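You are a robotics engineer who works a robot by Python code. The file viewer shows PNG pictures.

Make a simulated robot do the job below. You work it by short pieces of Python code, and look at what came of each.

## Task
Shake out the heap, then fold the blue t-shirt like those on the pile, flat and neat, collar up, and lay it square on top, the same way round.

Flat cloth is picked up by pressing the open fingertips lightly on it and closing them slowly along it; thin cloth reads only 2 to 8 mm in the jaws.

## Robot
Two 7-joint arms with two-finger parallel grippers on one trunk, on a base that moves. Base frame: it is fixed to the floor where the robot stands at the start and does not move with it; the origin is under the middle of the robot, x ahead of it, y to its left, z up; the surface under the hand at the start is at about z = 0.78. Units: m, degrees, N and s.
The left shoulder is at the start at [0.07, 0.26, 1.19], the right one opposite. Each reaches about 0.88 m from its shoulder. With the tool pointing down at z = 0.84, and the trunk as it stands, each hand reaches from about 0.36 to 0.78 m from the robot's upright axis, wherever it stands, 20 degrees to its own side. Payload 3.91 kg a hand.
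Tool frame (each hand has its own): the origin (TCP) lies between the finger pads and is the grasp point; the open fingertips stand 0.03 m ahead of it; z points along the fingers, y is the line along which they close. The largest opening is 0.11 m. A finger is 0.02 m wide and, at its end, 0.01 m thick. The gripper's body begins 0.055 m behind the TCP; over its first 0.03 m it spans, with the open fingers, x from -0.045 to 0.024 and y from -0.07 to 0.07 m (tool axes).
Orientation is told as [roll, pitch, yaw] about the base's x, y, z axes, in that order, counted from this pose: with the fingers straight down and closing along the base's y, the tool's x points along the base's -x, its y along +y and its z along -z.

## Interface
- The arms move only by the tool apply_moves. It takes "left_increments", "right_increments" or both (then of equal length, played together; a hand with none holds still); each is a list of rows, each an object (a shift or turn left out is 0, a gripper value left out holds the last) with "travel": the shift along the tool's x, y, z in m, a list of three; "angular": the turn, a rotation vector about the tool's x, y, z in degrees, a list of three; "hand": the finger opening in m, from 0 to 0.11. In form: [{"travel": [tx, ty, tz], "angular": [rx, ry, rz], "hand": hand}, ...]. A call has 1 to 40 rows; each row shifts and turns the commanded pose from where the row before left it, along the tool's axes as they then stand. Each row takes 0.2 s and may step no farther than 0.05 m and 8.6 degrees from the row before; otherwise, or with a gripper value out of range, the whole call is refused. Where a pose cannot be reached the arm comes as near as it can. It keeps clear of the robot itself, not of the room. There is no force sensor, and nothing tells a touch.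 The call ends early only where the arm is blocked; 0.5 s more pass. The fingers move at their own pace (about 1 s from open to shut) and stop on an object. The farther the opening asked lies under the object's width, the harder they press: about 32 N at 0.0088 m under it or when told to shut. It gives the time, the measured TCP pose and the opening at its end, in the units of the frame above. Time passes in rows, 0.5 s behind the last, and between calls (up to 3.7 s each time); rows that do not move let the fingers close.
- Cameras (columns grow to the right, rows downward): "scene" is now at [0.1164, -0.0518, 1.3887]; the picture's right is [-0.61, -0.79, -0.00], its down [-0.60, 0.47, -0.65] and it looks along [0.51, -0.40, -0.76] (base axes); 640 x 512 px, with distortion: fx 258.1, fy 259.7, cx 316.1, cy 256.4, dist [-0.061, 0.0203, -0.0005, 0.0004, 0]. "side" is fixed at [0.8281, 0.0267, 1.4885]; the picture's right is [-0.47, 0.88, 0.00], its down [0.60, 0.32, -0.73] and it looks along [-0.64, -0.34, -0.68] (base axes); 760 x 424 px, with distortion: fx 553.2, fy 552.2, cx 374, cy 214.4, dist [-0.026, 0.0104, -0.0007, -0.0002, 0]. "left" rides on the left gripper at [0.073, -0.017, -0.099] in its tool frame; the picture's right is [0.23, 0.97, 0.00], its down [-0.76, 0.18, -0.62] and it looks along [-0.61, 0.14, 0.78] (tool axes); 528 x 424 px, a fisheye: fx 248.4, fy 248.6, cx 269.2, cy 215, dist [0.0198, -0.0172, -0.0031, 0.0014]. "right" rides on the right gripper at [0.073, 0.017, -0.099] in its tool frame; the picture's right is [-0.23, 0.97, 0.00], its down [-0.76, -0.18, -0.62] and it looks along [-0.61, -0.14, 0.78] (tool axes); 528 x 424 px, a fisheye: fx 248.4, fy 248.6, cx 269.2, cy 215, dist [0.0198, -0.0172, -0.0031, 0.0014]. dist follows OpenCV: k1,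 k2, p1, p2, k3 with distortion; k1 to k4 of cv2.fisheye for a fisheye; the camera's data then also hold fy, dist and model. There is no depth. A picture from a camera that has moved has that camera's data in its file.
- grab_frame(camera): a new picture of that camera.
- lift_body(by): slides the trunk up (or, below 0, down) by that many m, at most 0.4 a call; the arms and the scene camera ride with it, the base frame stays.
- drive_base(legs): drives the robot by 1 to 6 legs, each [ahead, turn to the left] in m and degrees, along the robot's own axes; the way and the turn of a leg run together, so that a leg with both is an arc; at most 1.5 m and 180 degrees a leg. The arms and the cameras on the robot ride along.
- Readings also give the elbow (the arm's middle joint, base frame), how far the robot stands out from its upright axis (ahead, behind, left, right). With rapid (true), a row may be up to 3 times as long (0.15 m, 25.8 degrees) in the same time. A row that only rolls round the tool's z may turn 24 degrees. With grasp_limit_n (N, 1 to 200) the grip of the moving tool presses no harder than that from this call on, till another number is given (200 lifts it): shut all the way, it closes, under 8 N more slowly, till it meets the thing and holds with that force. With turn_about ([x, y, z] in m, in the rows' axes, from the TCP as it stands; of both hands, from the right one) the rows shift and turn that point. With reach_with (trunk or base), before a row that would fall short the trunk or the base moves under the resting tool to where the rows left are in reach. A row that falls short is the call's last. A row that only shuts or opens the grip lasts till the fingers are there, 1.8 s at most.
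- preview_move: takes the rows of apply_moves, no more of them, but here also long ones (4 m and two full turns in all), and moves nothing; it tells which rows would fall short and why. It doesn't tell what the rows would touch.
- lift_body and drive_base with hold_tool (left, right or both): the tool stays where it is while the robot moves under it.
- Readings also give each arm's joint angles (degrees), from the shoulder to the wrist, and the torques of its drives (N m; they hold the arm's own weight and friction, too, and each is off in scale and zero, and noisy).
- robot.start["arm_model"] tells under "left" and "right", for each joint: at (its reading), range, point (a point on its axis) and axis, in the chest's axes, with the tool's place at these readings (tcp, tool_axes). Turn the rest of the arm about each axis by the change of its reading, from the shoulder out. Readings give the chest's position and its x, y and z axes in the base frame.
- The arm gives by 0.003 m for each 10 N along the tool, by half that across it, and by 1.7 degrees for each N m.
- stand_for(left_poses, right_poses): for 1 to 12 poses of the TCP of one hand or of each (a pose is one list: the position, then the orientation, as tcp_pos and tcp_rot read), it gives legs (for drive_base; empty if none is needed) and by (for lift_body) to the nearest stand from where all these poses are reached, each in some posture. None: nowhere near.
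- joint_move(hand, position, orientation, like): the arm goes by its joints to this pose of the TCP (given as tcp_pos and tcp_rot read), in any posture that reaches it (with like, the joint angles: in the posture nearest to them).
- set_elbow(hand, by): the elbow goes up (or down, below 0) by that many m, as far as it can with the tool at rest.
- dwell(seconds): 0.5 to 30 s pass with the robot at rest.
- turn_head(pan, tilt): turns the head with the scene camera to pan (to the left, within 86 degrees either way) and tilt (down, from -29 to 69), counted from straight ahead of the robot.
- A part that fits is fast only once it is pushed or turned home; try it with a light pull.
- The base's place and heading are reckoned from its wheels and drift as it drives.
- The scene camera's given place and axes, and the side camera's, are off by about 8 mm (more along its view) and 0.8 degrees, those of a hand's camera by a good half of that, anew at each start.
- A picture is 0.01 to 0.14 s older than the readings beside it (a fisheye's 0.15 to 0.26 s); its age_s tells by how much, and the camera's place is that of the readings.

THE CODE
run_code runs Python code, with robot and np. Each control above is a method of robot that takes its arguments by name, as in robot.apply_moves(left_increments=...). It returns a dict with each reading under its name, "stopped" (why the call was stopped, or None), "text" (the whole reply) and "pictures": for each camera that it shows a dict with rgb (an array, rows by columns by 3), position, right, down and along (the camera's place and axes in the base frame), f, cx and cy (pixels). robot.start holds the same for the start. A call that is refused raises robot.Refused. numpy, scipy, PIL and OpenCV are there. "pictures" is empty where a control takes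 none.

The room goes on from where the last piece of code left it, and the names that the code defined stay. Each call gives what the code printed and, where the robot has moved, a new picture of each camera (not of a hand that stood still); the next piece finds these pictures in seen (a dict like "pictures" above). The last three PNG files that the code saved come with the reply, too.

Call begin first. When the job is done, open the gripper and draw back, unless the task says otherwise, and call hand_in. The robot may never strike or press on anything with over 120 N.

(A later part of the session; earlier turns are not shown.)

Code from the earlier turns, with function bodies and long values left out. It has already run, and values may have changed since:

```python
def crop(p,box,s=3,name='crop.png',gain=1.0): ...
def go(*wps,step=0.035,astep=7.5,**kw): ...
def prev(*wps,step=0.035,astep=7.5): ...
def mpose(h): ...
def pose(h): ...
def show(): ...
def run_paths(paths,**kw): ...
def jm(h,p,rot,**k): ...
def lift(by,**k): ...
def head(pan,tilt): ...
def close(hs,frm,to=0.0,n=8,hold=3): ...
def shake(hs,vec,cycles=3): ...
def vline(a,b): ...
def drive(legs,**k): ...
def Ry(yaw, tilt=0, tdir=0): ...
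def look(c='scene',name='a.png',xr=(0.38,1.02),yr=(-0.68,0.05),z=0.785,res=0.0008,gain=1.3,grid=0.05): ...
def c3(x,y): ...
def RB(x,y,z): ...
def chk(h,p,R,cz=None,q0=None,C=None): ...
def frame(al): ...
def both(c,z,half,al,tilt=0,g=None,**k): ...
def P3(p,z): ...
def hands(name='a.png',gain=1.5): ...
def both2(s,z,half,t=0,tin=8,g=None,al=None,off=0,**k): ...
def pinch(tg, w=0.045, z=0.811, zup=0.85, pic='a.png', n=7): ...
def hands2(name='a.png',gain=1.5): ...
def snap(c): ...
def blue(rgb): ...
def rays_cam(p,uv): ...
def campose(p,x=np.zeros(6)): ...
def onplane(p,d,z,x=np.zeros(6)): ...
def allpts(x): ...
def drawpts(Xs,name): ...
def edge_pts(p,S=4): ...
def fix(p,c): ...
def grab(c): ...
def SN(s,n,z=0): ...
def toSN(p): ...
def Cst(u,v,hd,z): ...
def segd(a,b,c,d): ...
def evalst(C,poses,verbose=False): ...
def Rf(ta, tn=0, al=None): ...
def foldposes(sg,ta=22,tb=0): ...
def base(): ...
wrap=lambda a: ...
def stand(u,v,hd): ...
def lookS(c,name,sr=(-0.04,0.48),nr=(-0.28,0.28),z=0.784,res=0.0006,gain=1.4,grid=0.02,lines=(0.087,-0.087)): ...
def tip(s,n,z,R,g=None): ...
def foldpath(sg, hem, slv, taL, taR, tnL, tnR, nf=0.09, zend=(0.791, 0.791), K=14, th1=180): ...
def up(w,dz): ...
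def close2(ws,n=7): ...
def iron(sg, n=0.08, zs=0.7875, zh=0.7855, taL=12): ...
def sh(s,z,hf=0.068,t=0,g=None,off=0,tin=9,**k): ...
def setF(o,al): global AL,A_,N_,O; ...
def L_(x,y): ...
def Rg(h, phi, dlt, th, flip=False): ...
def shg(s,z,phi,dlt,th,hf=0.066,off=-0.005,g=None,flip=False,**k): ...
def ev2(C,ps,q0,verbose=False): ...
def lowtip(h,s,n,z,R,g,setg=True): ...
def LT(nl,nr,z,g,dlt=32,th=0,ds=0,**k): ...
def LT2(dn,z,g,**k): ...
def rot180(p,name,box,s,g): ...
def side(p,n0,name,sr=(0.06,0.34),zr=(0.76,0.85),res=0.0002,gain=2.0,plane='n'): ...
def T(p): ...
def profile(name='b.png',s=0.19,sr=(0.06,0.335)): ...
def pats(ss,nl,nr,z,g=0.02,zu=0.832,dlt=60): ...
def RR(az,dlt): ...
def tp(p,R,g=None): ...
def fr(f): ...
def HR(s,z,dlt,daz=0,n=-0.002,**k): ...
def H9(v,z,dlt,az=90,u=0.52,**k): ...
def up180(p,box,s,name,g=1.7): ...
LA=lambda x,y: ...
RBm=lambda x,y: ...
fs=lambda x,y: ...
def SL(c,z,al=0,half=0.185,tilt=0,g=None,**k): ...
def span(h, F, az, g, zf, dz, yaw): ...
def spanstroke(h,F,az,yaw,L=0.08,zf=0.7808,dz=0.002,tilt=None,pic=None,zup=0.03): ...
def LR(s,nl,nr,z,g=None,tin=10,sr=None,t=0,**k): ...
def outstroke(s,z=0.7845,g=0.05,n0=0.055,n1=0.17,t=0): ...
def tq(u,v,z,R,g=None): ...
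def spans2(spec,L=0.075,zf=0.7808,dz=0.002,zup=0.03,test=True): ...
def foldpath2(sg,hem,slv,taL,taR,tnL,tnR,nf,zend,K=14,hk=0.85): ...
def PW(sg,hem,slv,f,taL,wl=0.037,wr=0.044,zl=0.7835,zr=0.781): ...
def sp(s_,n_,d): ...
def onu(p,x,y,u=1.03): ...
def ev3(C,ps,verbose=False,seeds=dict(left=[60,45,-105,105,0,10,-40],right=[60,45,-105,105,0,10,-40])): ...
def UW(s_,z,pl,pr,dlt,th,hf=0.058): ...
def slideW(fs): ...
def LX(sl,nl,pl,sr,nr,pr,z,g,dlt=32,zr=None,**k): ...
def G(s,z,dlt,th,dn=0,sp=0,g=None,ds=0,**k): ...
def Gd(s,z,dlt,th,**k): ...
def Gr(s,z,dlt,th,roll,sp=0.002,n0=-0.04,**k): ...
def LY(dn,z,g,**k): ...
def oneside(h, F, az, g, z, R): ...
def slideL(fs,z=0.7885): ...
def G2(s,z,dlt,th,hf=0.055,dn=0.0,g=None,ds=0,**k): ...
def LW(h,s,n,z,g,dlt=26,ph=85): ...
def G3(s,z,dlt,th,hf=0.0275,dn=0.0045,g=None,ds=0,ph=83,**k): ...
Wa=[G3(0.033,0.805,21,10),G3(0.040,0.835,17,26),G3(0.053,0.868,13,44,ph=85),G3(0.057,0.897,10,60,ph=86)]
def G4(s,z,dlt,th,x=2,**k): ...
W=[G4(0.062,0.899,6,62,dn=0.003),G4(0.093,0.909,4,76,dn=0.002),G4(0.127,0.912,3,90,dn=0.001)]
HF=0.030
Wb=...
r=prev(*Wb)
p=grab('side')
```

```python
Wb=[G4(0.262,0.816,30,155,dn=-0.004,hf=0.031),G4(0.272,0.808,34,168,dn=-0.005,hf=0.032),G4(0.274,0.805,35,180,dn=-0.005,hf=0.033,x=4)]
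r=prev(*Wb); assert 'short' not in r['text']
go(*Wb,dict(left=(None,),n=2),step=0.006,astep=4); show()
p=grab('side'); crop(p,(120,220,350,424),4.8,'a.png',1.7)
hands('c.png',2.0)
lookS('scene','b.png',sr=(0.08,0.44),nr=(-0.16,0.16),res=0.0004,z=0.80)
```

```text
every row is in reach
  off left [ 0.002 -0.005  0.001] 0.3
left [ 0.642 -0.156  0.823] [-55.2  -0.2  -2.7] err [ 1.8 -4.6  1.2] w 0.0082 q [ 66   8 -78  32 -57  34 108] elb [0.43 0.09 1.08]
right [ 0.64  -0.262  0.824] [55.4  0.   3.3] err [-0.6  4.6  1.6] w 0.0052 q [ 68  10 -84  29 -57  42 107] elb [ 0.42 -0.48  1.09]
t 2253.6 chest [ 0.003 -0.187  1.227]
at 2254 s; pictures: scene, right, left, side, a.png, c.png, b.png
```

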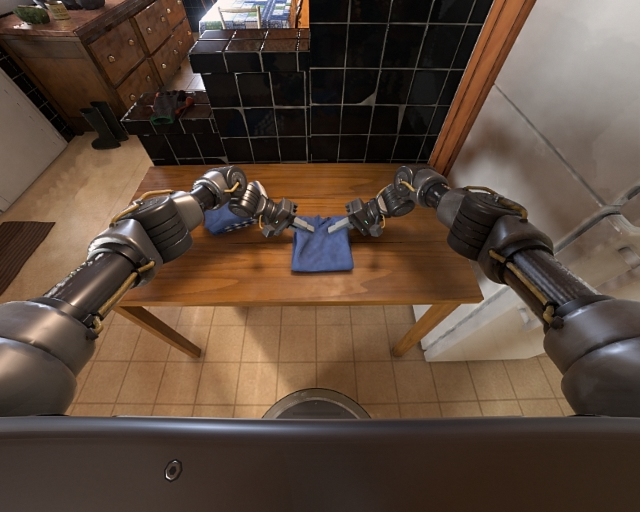

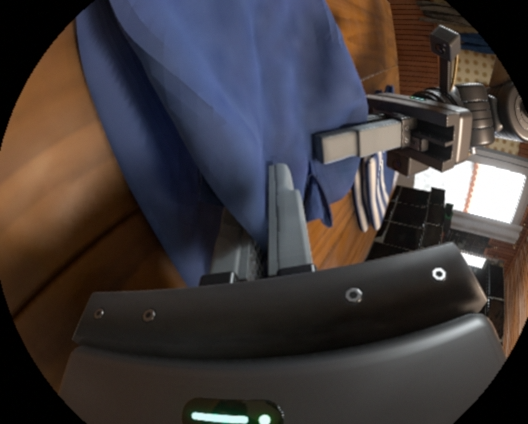

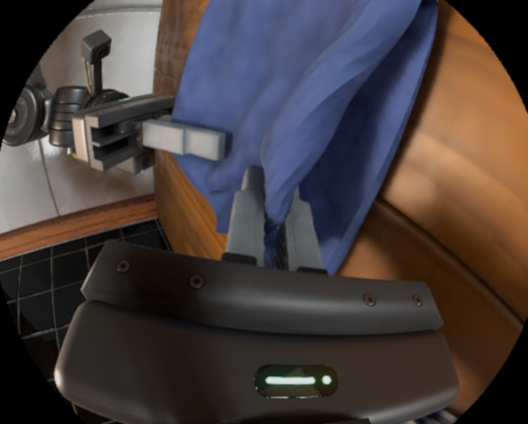

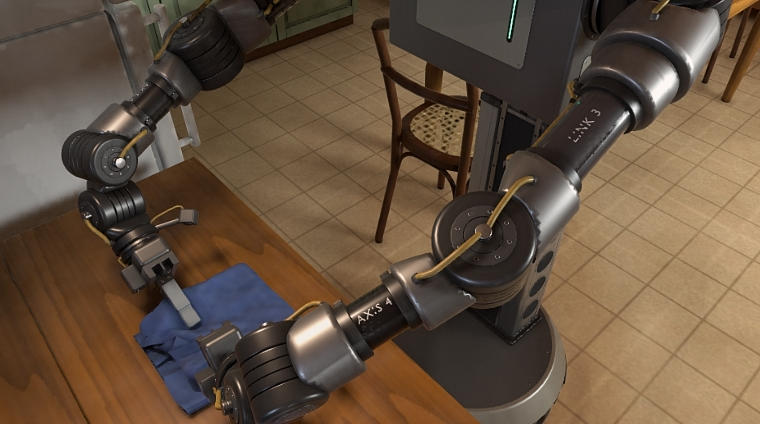

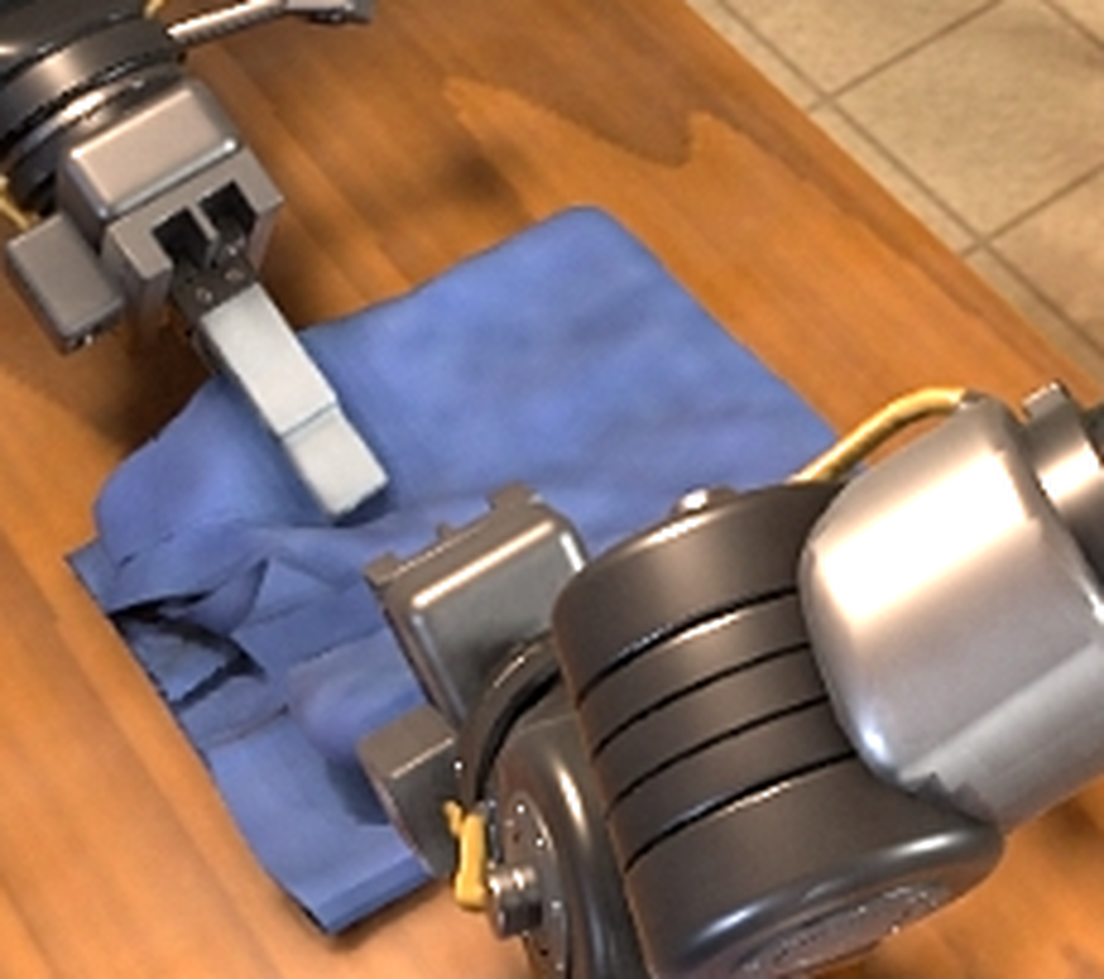

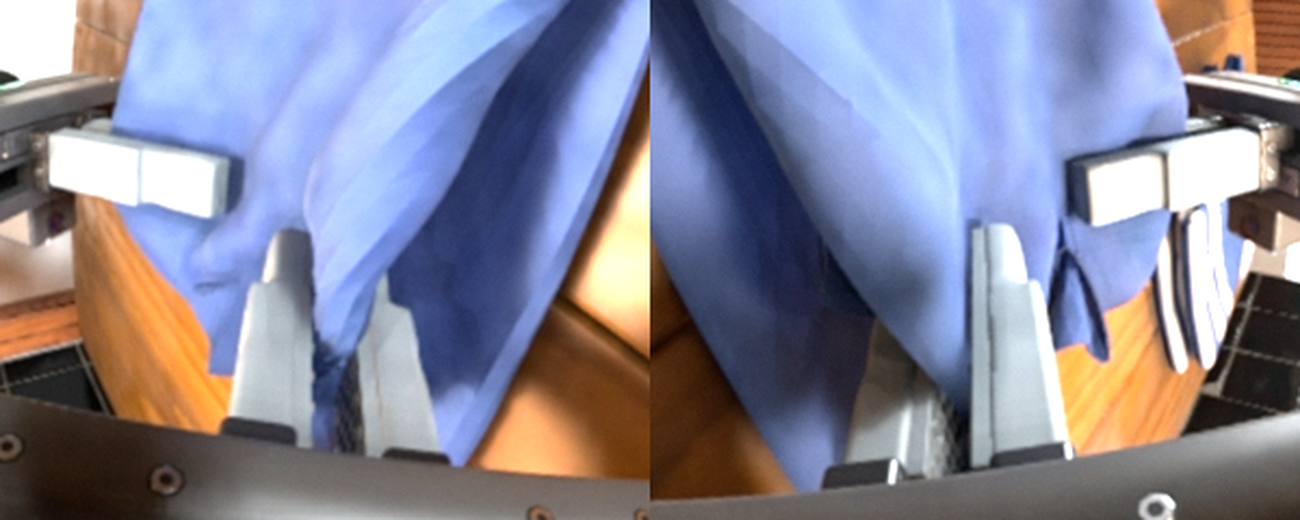

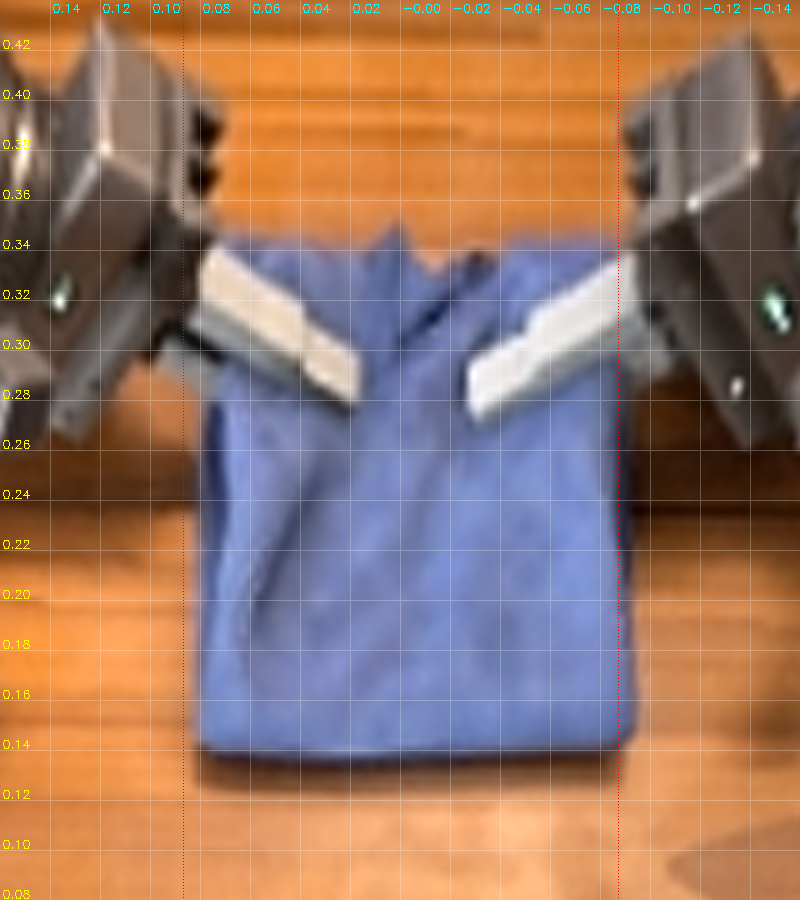

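```python
r=drive([[0.075,0]],hold_tool='both'); print(r['stopped'],base()); show()
p=grab('side'); crop(p,(120,270,290,424),6.5,'a.png',1.8)
b=grab('right'); crop(b,(220,60,420,260),5,'c.png',2.0)
lookS('scene','b.png',sr=(0.1,0.40),nr=(-0.13,0.13),res=0.0003,z=0.80)
for h in ('left','right'):
    p,R=mpose(h); print(h,toSN(p+R[:,2]*0.03),(p+R[:,2]*0.03)[2])
```

```text
None (np.float64(0.07675520425767345), np.float64(-0.19187049960679947), -0.8000000000000007)
left [ 0.641 -0.157  0.824] [-55.2  -0.2  -2.8] err [0. 0. 0.] w 0.0057 q [ 54  22 -65  68 -56  14 119] elb [0.45 0.18 1.02]
right [ 0.64  -0.261  0.824] [55.3  0.   3.2] err [0. 0. 0.] w 0.0052 q [ 54  24 -65  66 -59  17 115] elb [ 0.44 -0.58  1.03]
t 2256.4 chest [ 0.078 -0.188  1.229]
left [0.275 0.022] 0.8068786972789378
right [ 0.273 -0.033] 0.8067216142970747
at 2257 s; pictures: scene, side, a.png, c.png, b.png
```

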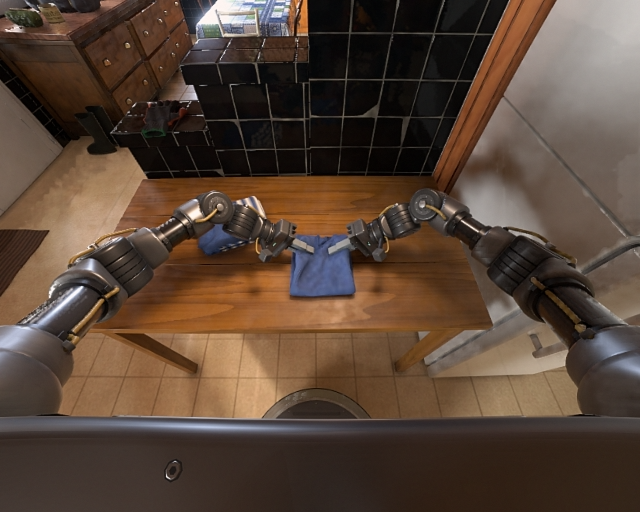

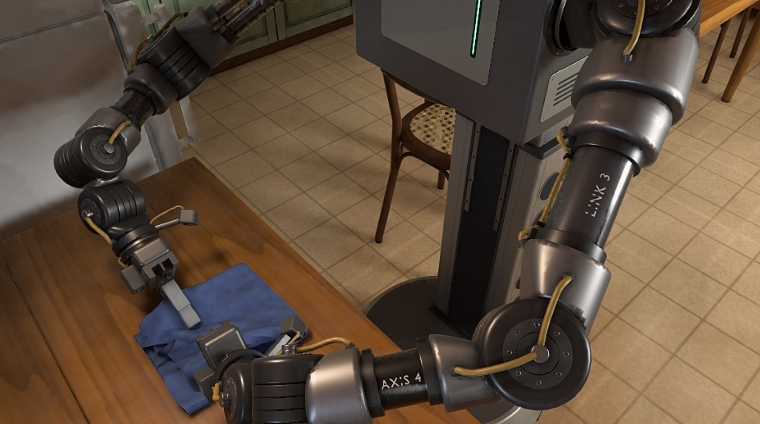

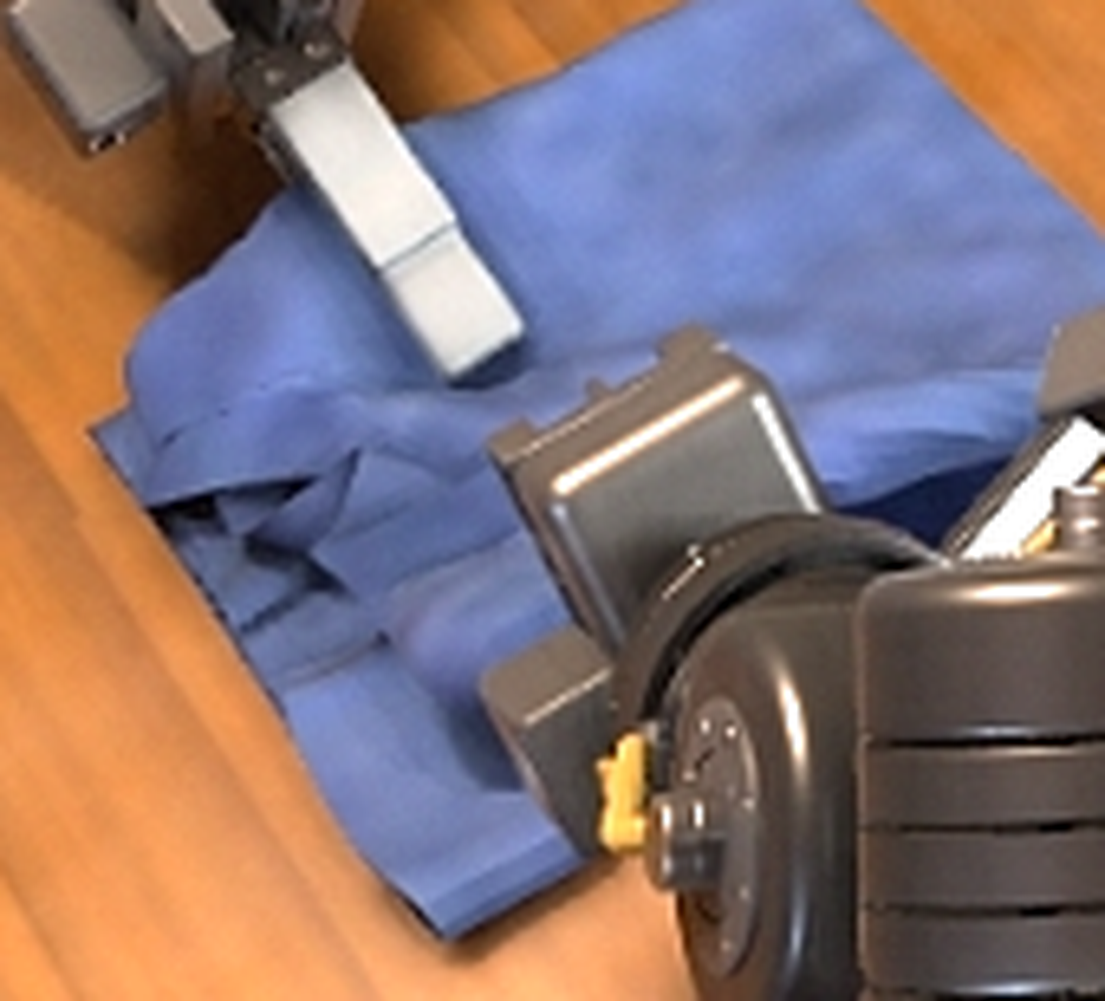

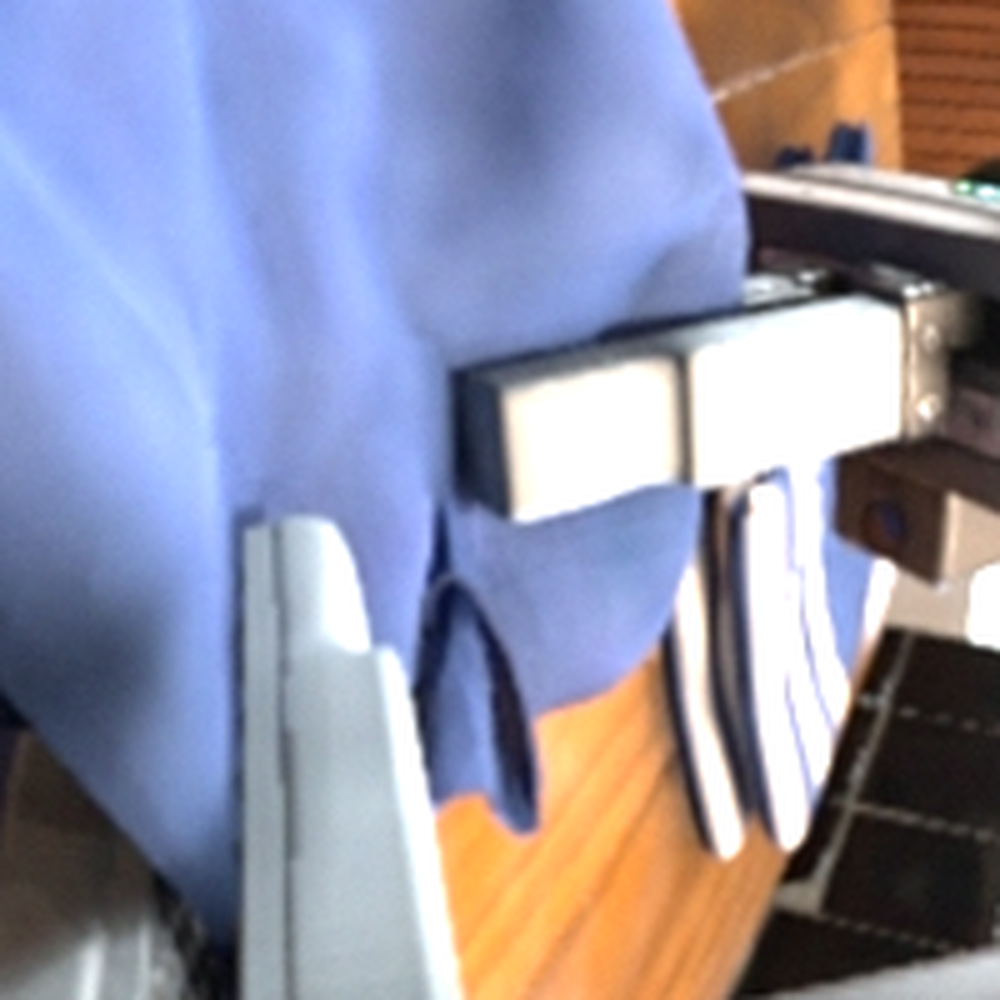

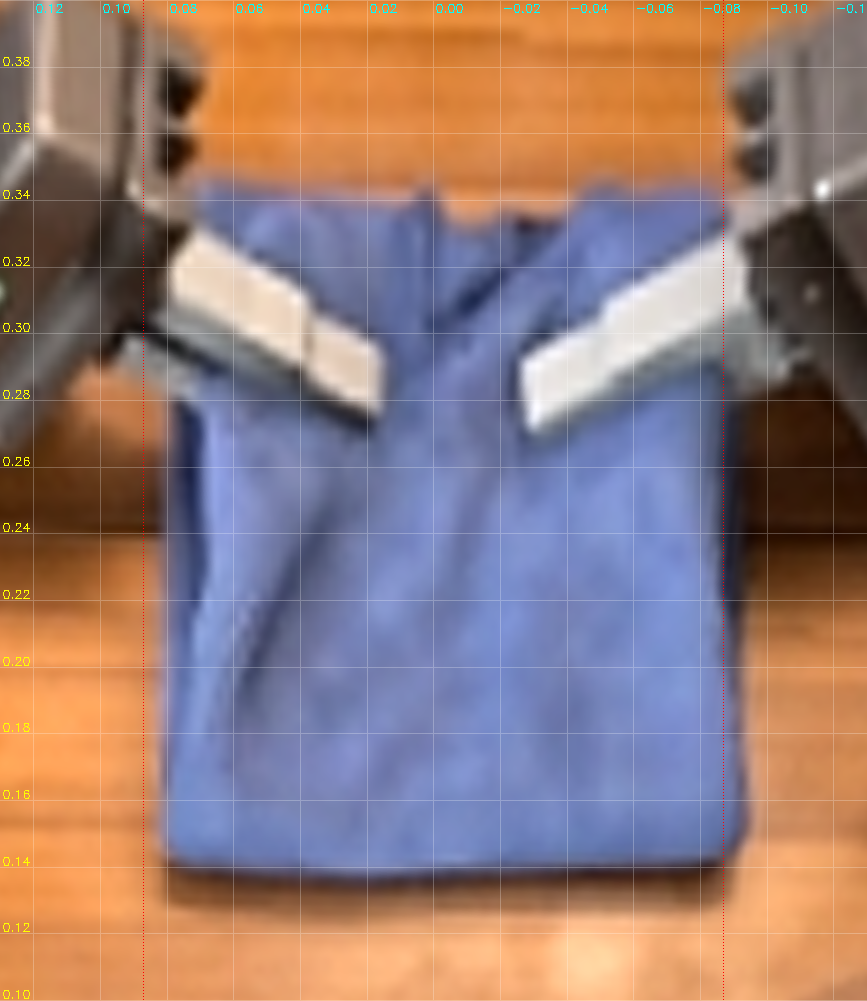

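```python
def LZ(h,s,n,z,g,dlt=35,ph=87): return lowtip(h,s,n,z,Rg(h,ph,dlt,180),g)
W=[dict(left=LZ('left',0.275,0.024,0.804,0.012)),dict(left=LZ('left',0.275,0.025,0.804,0.022)),dict(left=(None,),n=3),
   dict(left=LZ('left',0.275,0.05,0.807,0.022),step=0.006),dict(left=(None,),n=2)]
r=prev(*W); assert 'short' not in r['text']
go(*W); show()
p=grab('side'); crop(p,(120,270,290,424),6.5,'a.png',1.8)
hands('c.png',2.0)
lookS('scene','b.png',sr=(0.1,0.40),nr=(-0.13,0.13),res=0.0003,z=0.80)
```

```text
every row is in reach
left [ 0.641 -0.137  0.834] [-55.2  -0.2  -2.8] err [ 0.9 -1.2  0.5] w 0.0216 q [ 54  24 -64  70 -57  14 119] elb [0.45 0.2  1.03]
right [ 0.64  -0.262  0.824] [55.2 -0.1  3.2] err [-0.2 -0.7  0. ] w 0.0048 q [ 54  24 -65  66 -59  17 115] elb [ 0.44 -0.58  1.03]
t 2259.0 chest [ 0.078 -0.188  1.229]
at 2259 s; pictures: scene, left, side, a.png, c.png, b.png
```

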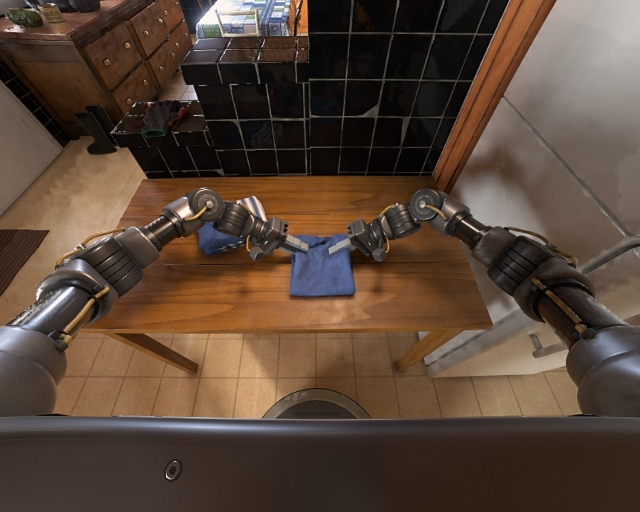

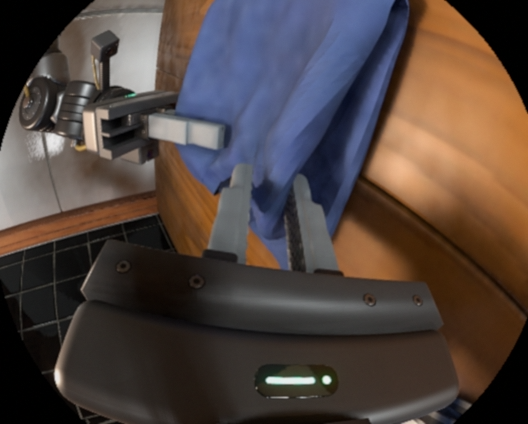

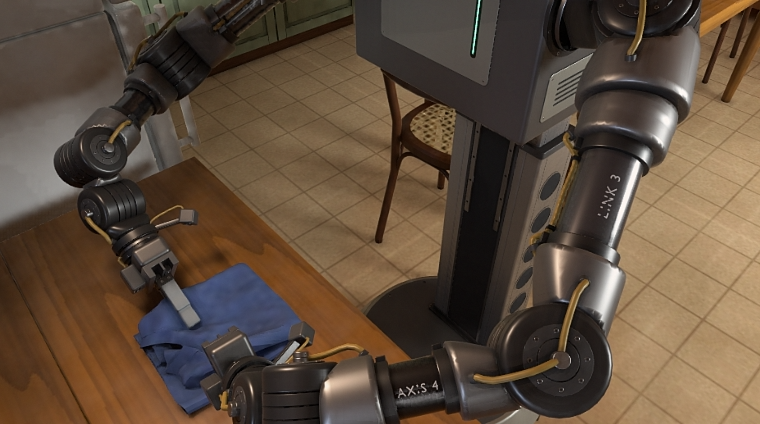

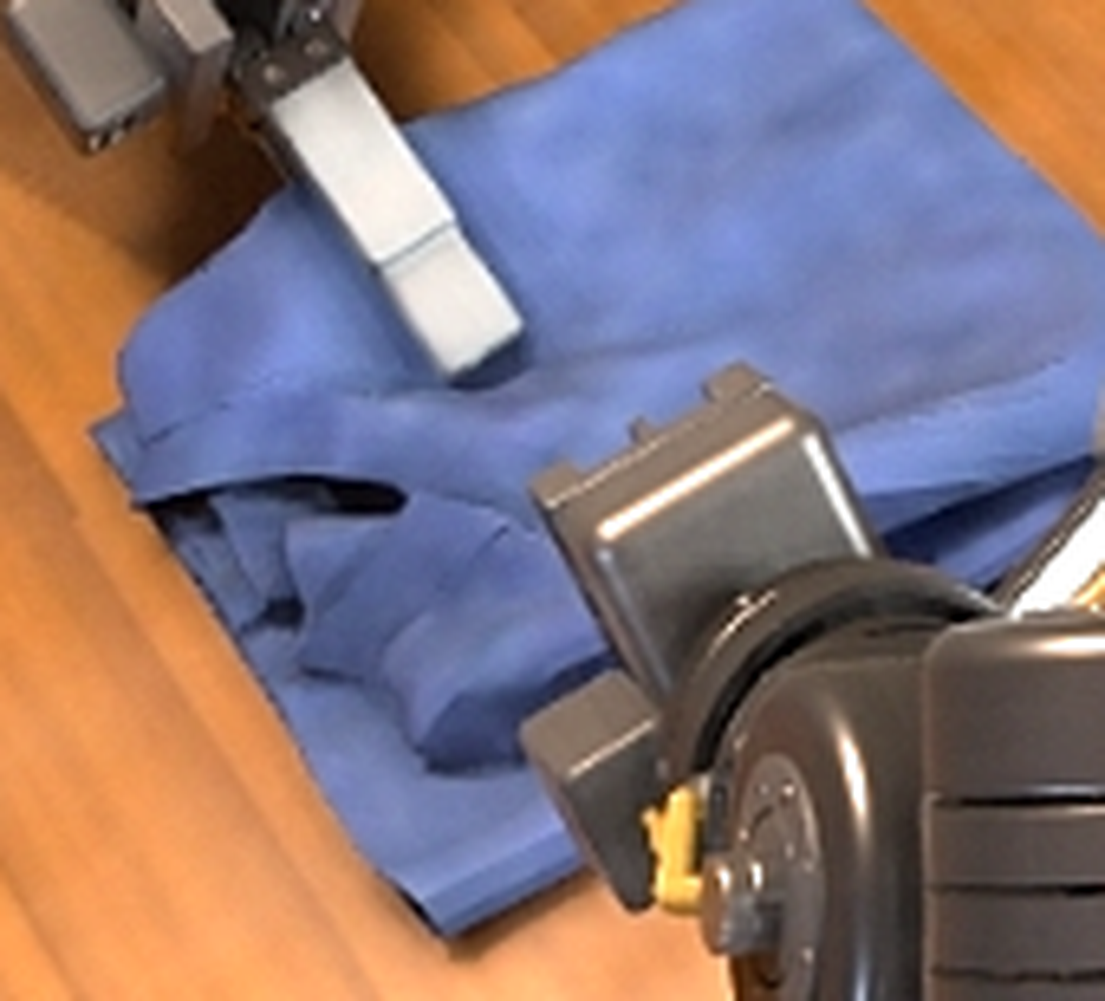

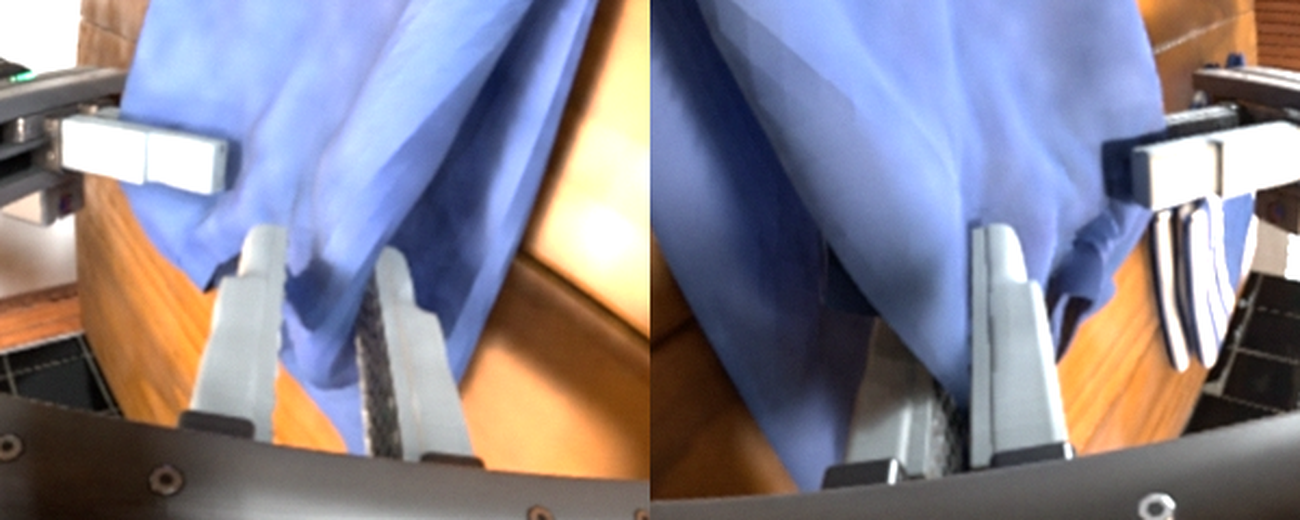

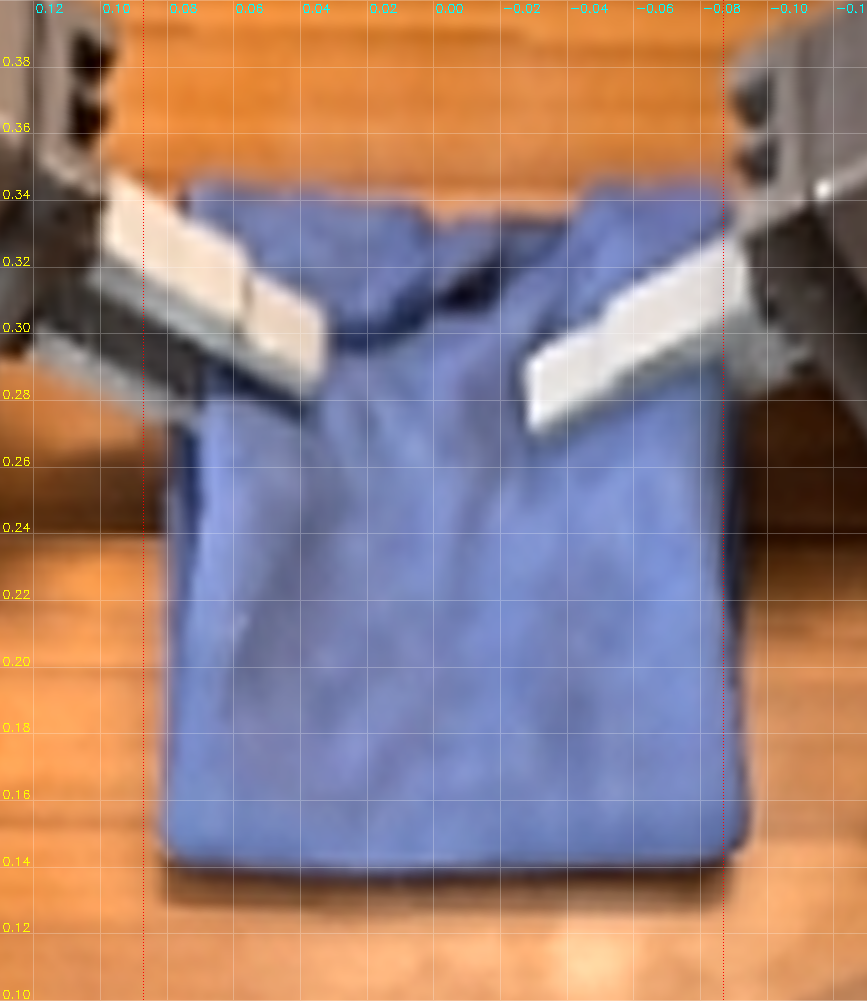

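```python
W=[dict(left=LZ('left',0.278,0.042,0.805,0.022),step=0.005),dict(left=LZ('left',0.308,0.044,0.804,0.022),step=0.004),dict(left=(None,),n=2)]
r=prev(*W); assert 'short' not in r['text']
go(*W); show()
p=grab('side'); crop(p,(120,270,290,424),6.5,'a.png',1.8)
hands('c.png',2.0)
lookS('scene','b.png',sr=(0.1,0.40),nr=(-0.13,0.13),res=0.0003,z=0.80)
```

```text
every row is in reach
left [ 0.673 -0.14   0.827] [-55.2  -0.2  -2.8] err [-0.6  1.5 -2.9] w 0.0216 q [ 58  20 -67  57 -58  20 114] elb [0.47 0.17 1.05]
right [ 0.64  -0.262  0.824] [55.2 -0.1  3.2] err [-0.1 -0.8  0. ] w 0.0048 q [ 54  24 -65  66 -59  17 115] elb [ 0.44 -0.58  1.03]
t 2261.5 chest [ 0.078 -0.188  1.229]
at 2262 s; pictures: scene, left, side, a.png, c.png, b.png
```

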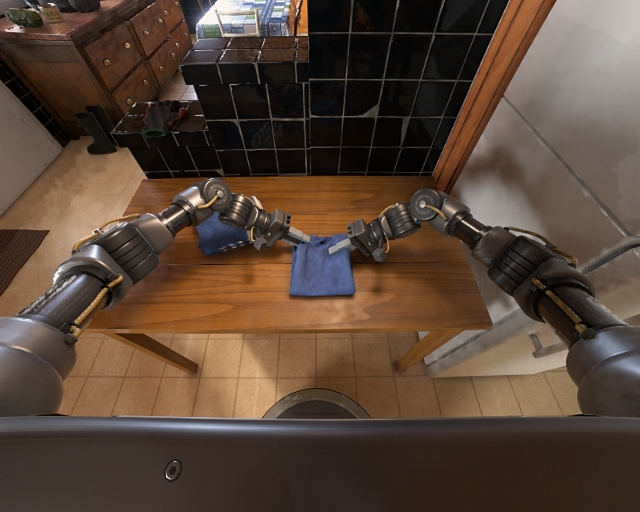

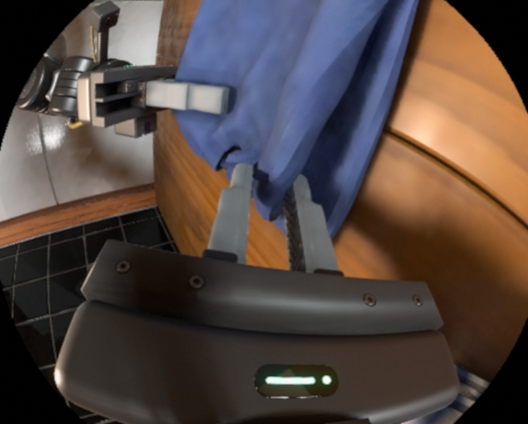

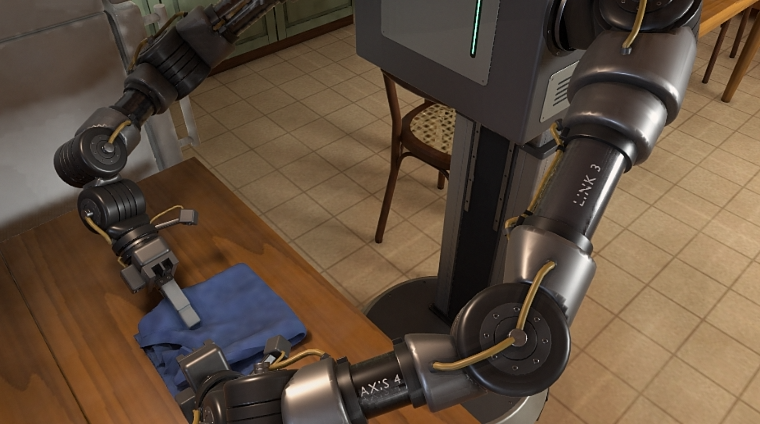

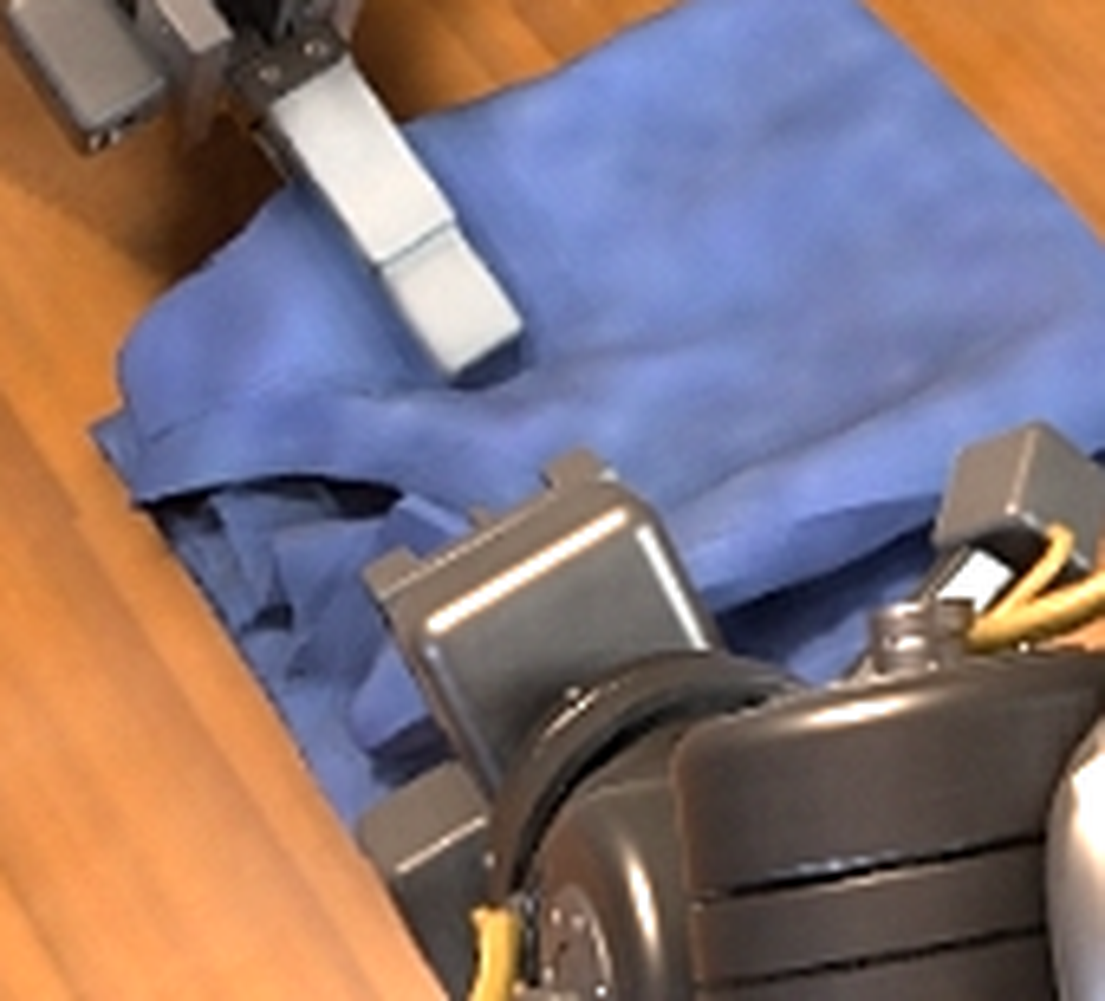

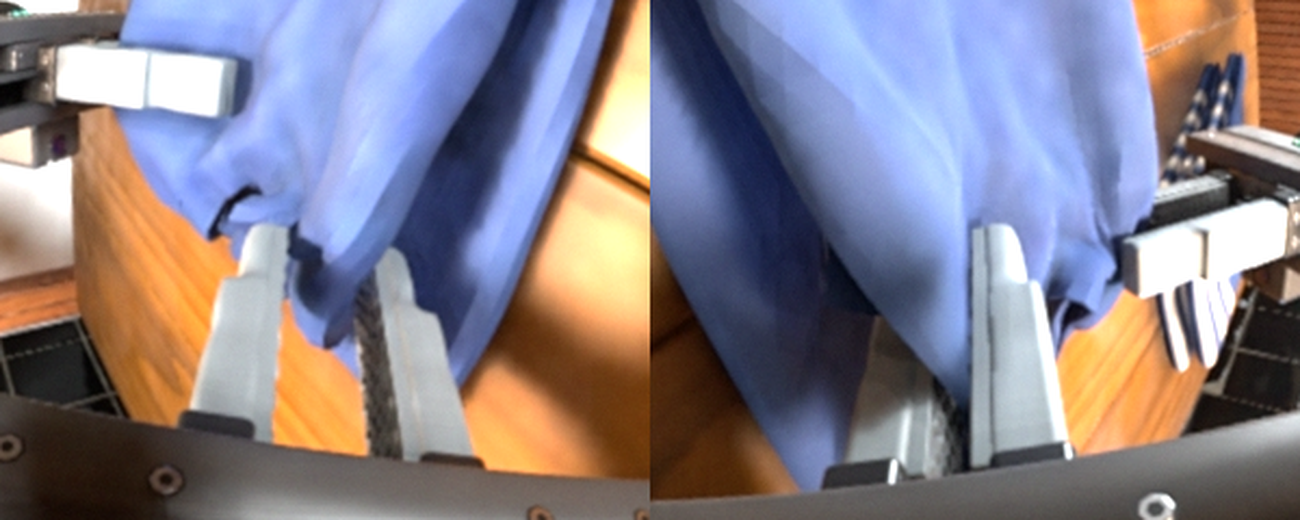

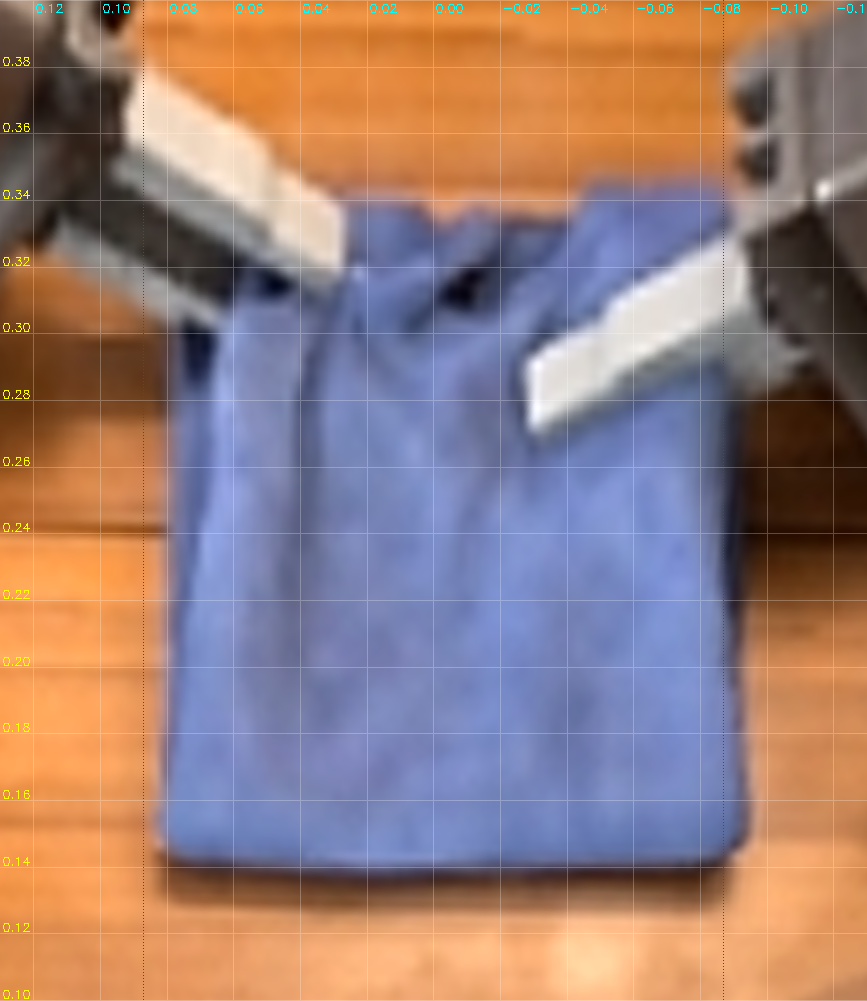

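```python
W=[dict(left=LZ('left',0.311,0.039,0.803,0.022),step=0.004)]+[dict(left=LZ('left',0.311,0.039,0.804,g)) for g in (0.016,0.010,0.006)]+[dict(left=(None,None,0.0),n=4)]
go(*W); show()
Rl=Rg('left',87,35,180)
W=[dict(left=tip(0.326,0.056,0.808,Rl),step=0.004),dict(left=(None,),n=2)]
go(*W); show()
p=grab('side'); crop(p,(120,270,290,424),6.5,'a.png',1.8)
hands('c.png',2.0)
lookS('scene','b.png',sr=(0.1,0.40),nr=(-0.13,0.13),res=0.0003,z=0.80)
```

```text
left [ 0.678 -0.14   0.823] [-55.2  -0.1  -2.8] err [ 0.7  1.8 -0.9] w 0.0044 q [ 58  19 -68  54 -58  21 113] elb [0.47 0.16 1.05]
right [ 0.64  -0.262  0.824] [55.2 -0.1  3.2] err [-0.1 -0.8  0. ] w 0.0048 q [ 54  24 -65  66 -59  17 115] elb [ 0.44 -0.58  1.03]
t 2263.7 chest [ 0.078 -0.188  1.229]
left [ 0.691 -0.124  0.827] [-55.4   0.   -3.1] err [-1.3 -1.7  1.4] w 0.0044 q [ 61  18 -70  48 -59  26 110] elb [0.48 0.16 1.06]
right [ 0.641 -0.261  0.823] [55.5 -0.3  2.9] err [ 1.1  0.5 -1.2] w 0.0052 q [ 54  24 -64  66 -58  17 115] elb [ 0.44 -0.58  1.03]
t 2265.6 chest [ 0.078 -0.188  1.229]
at 2266 s; pictures: scene, left, side, a.png, c.png, b.png
```

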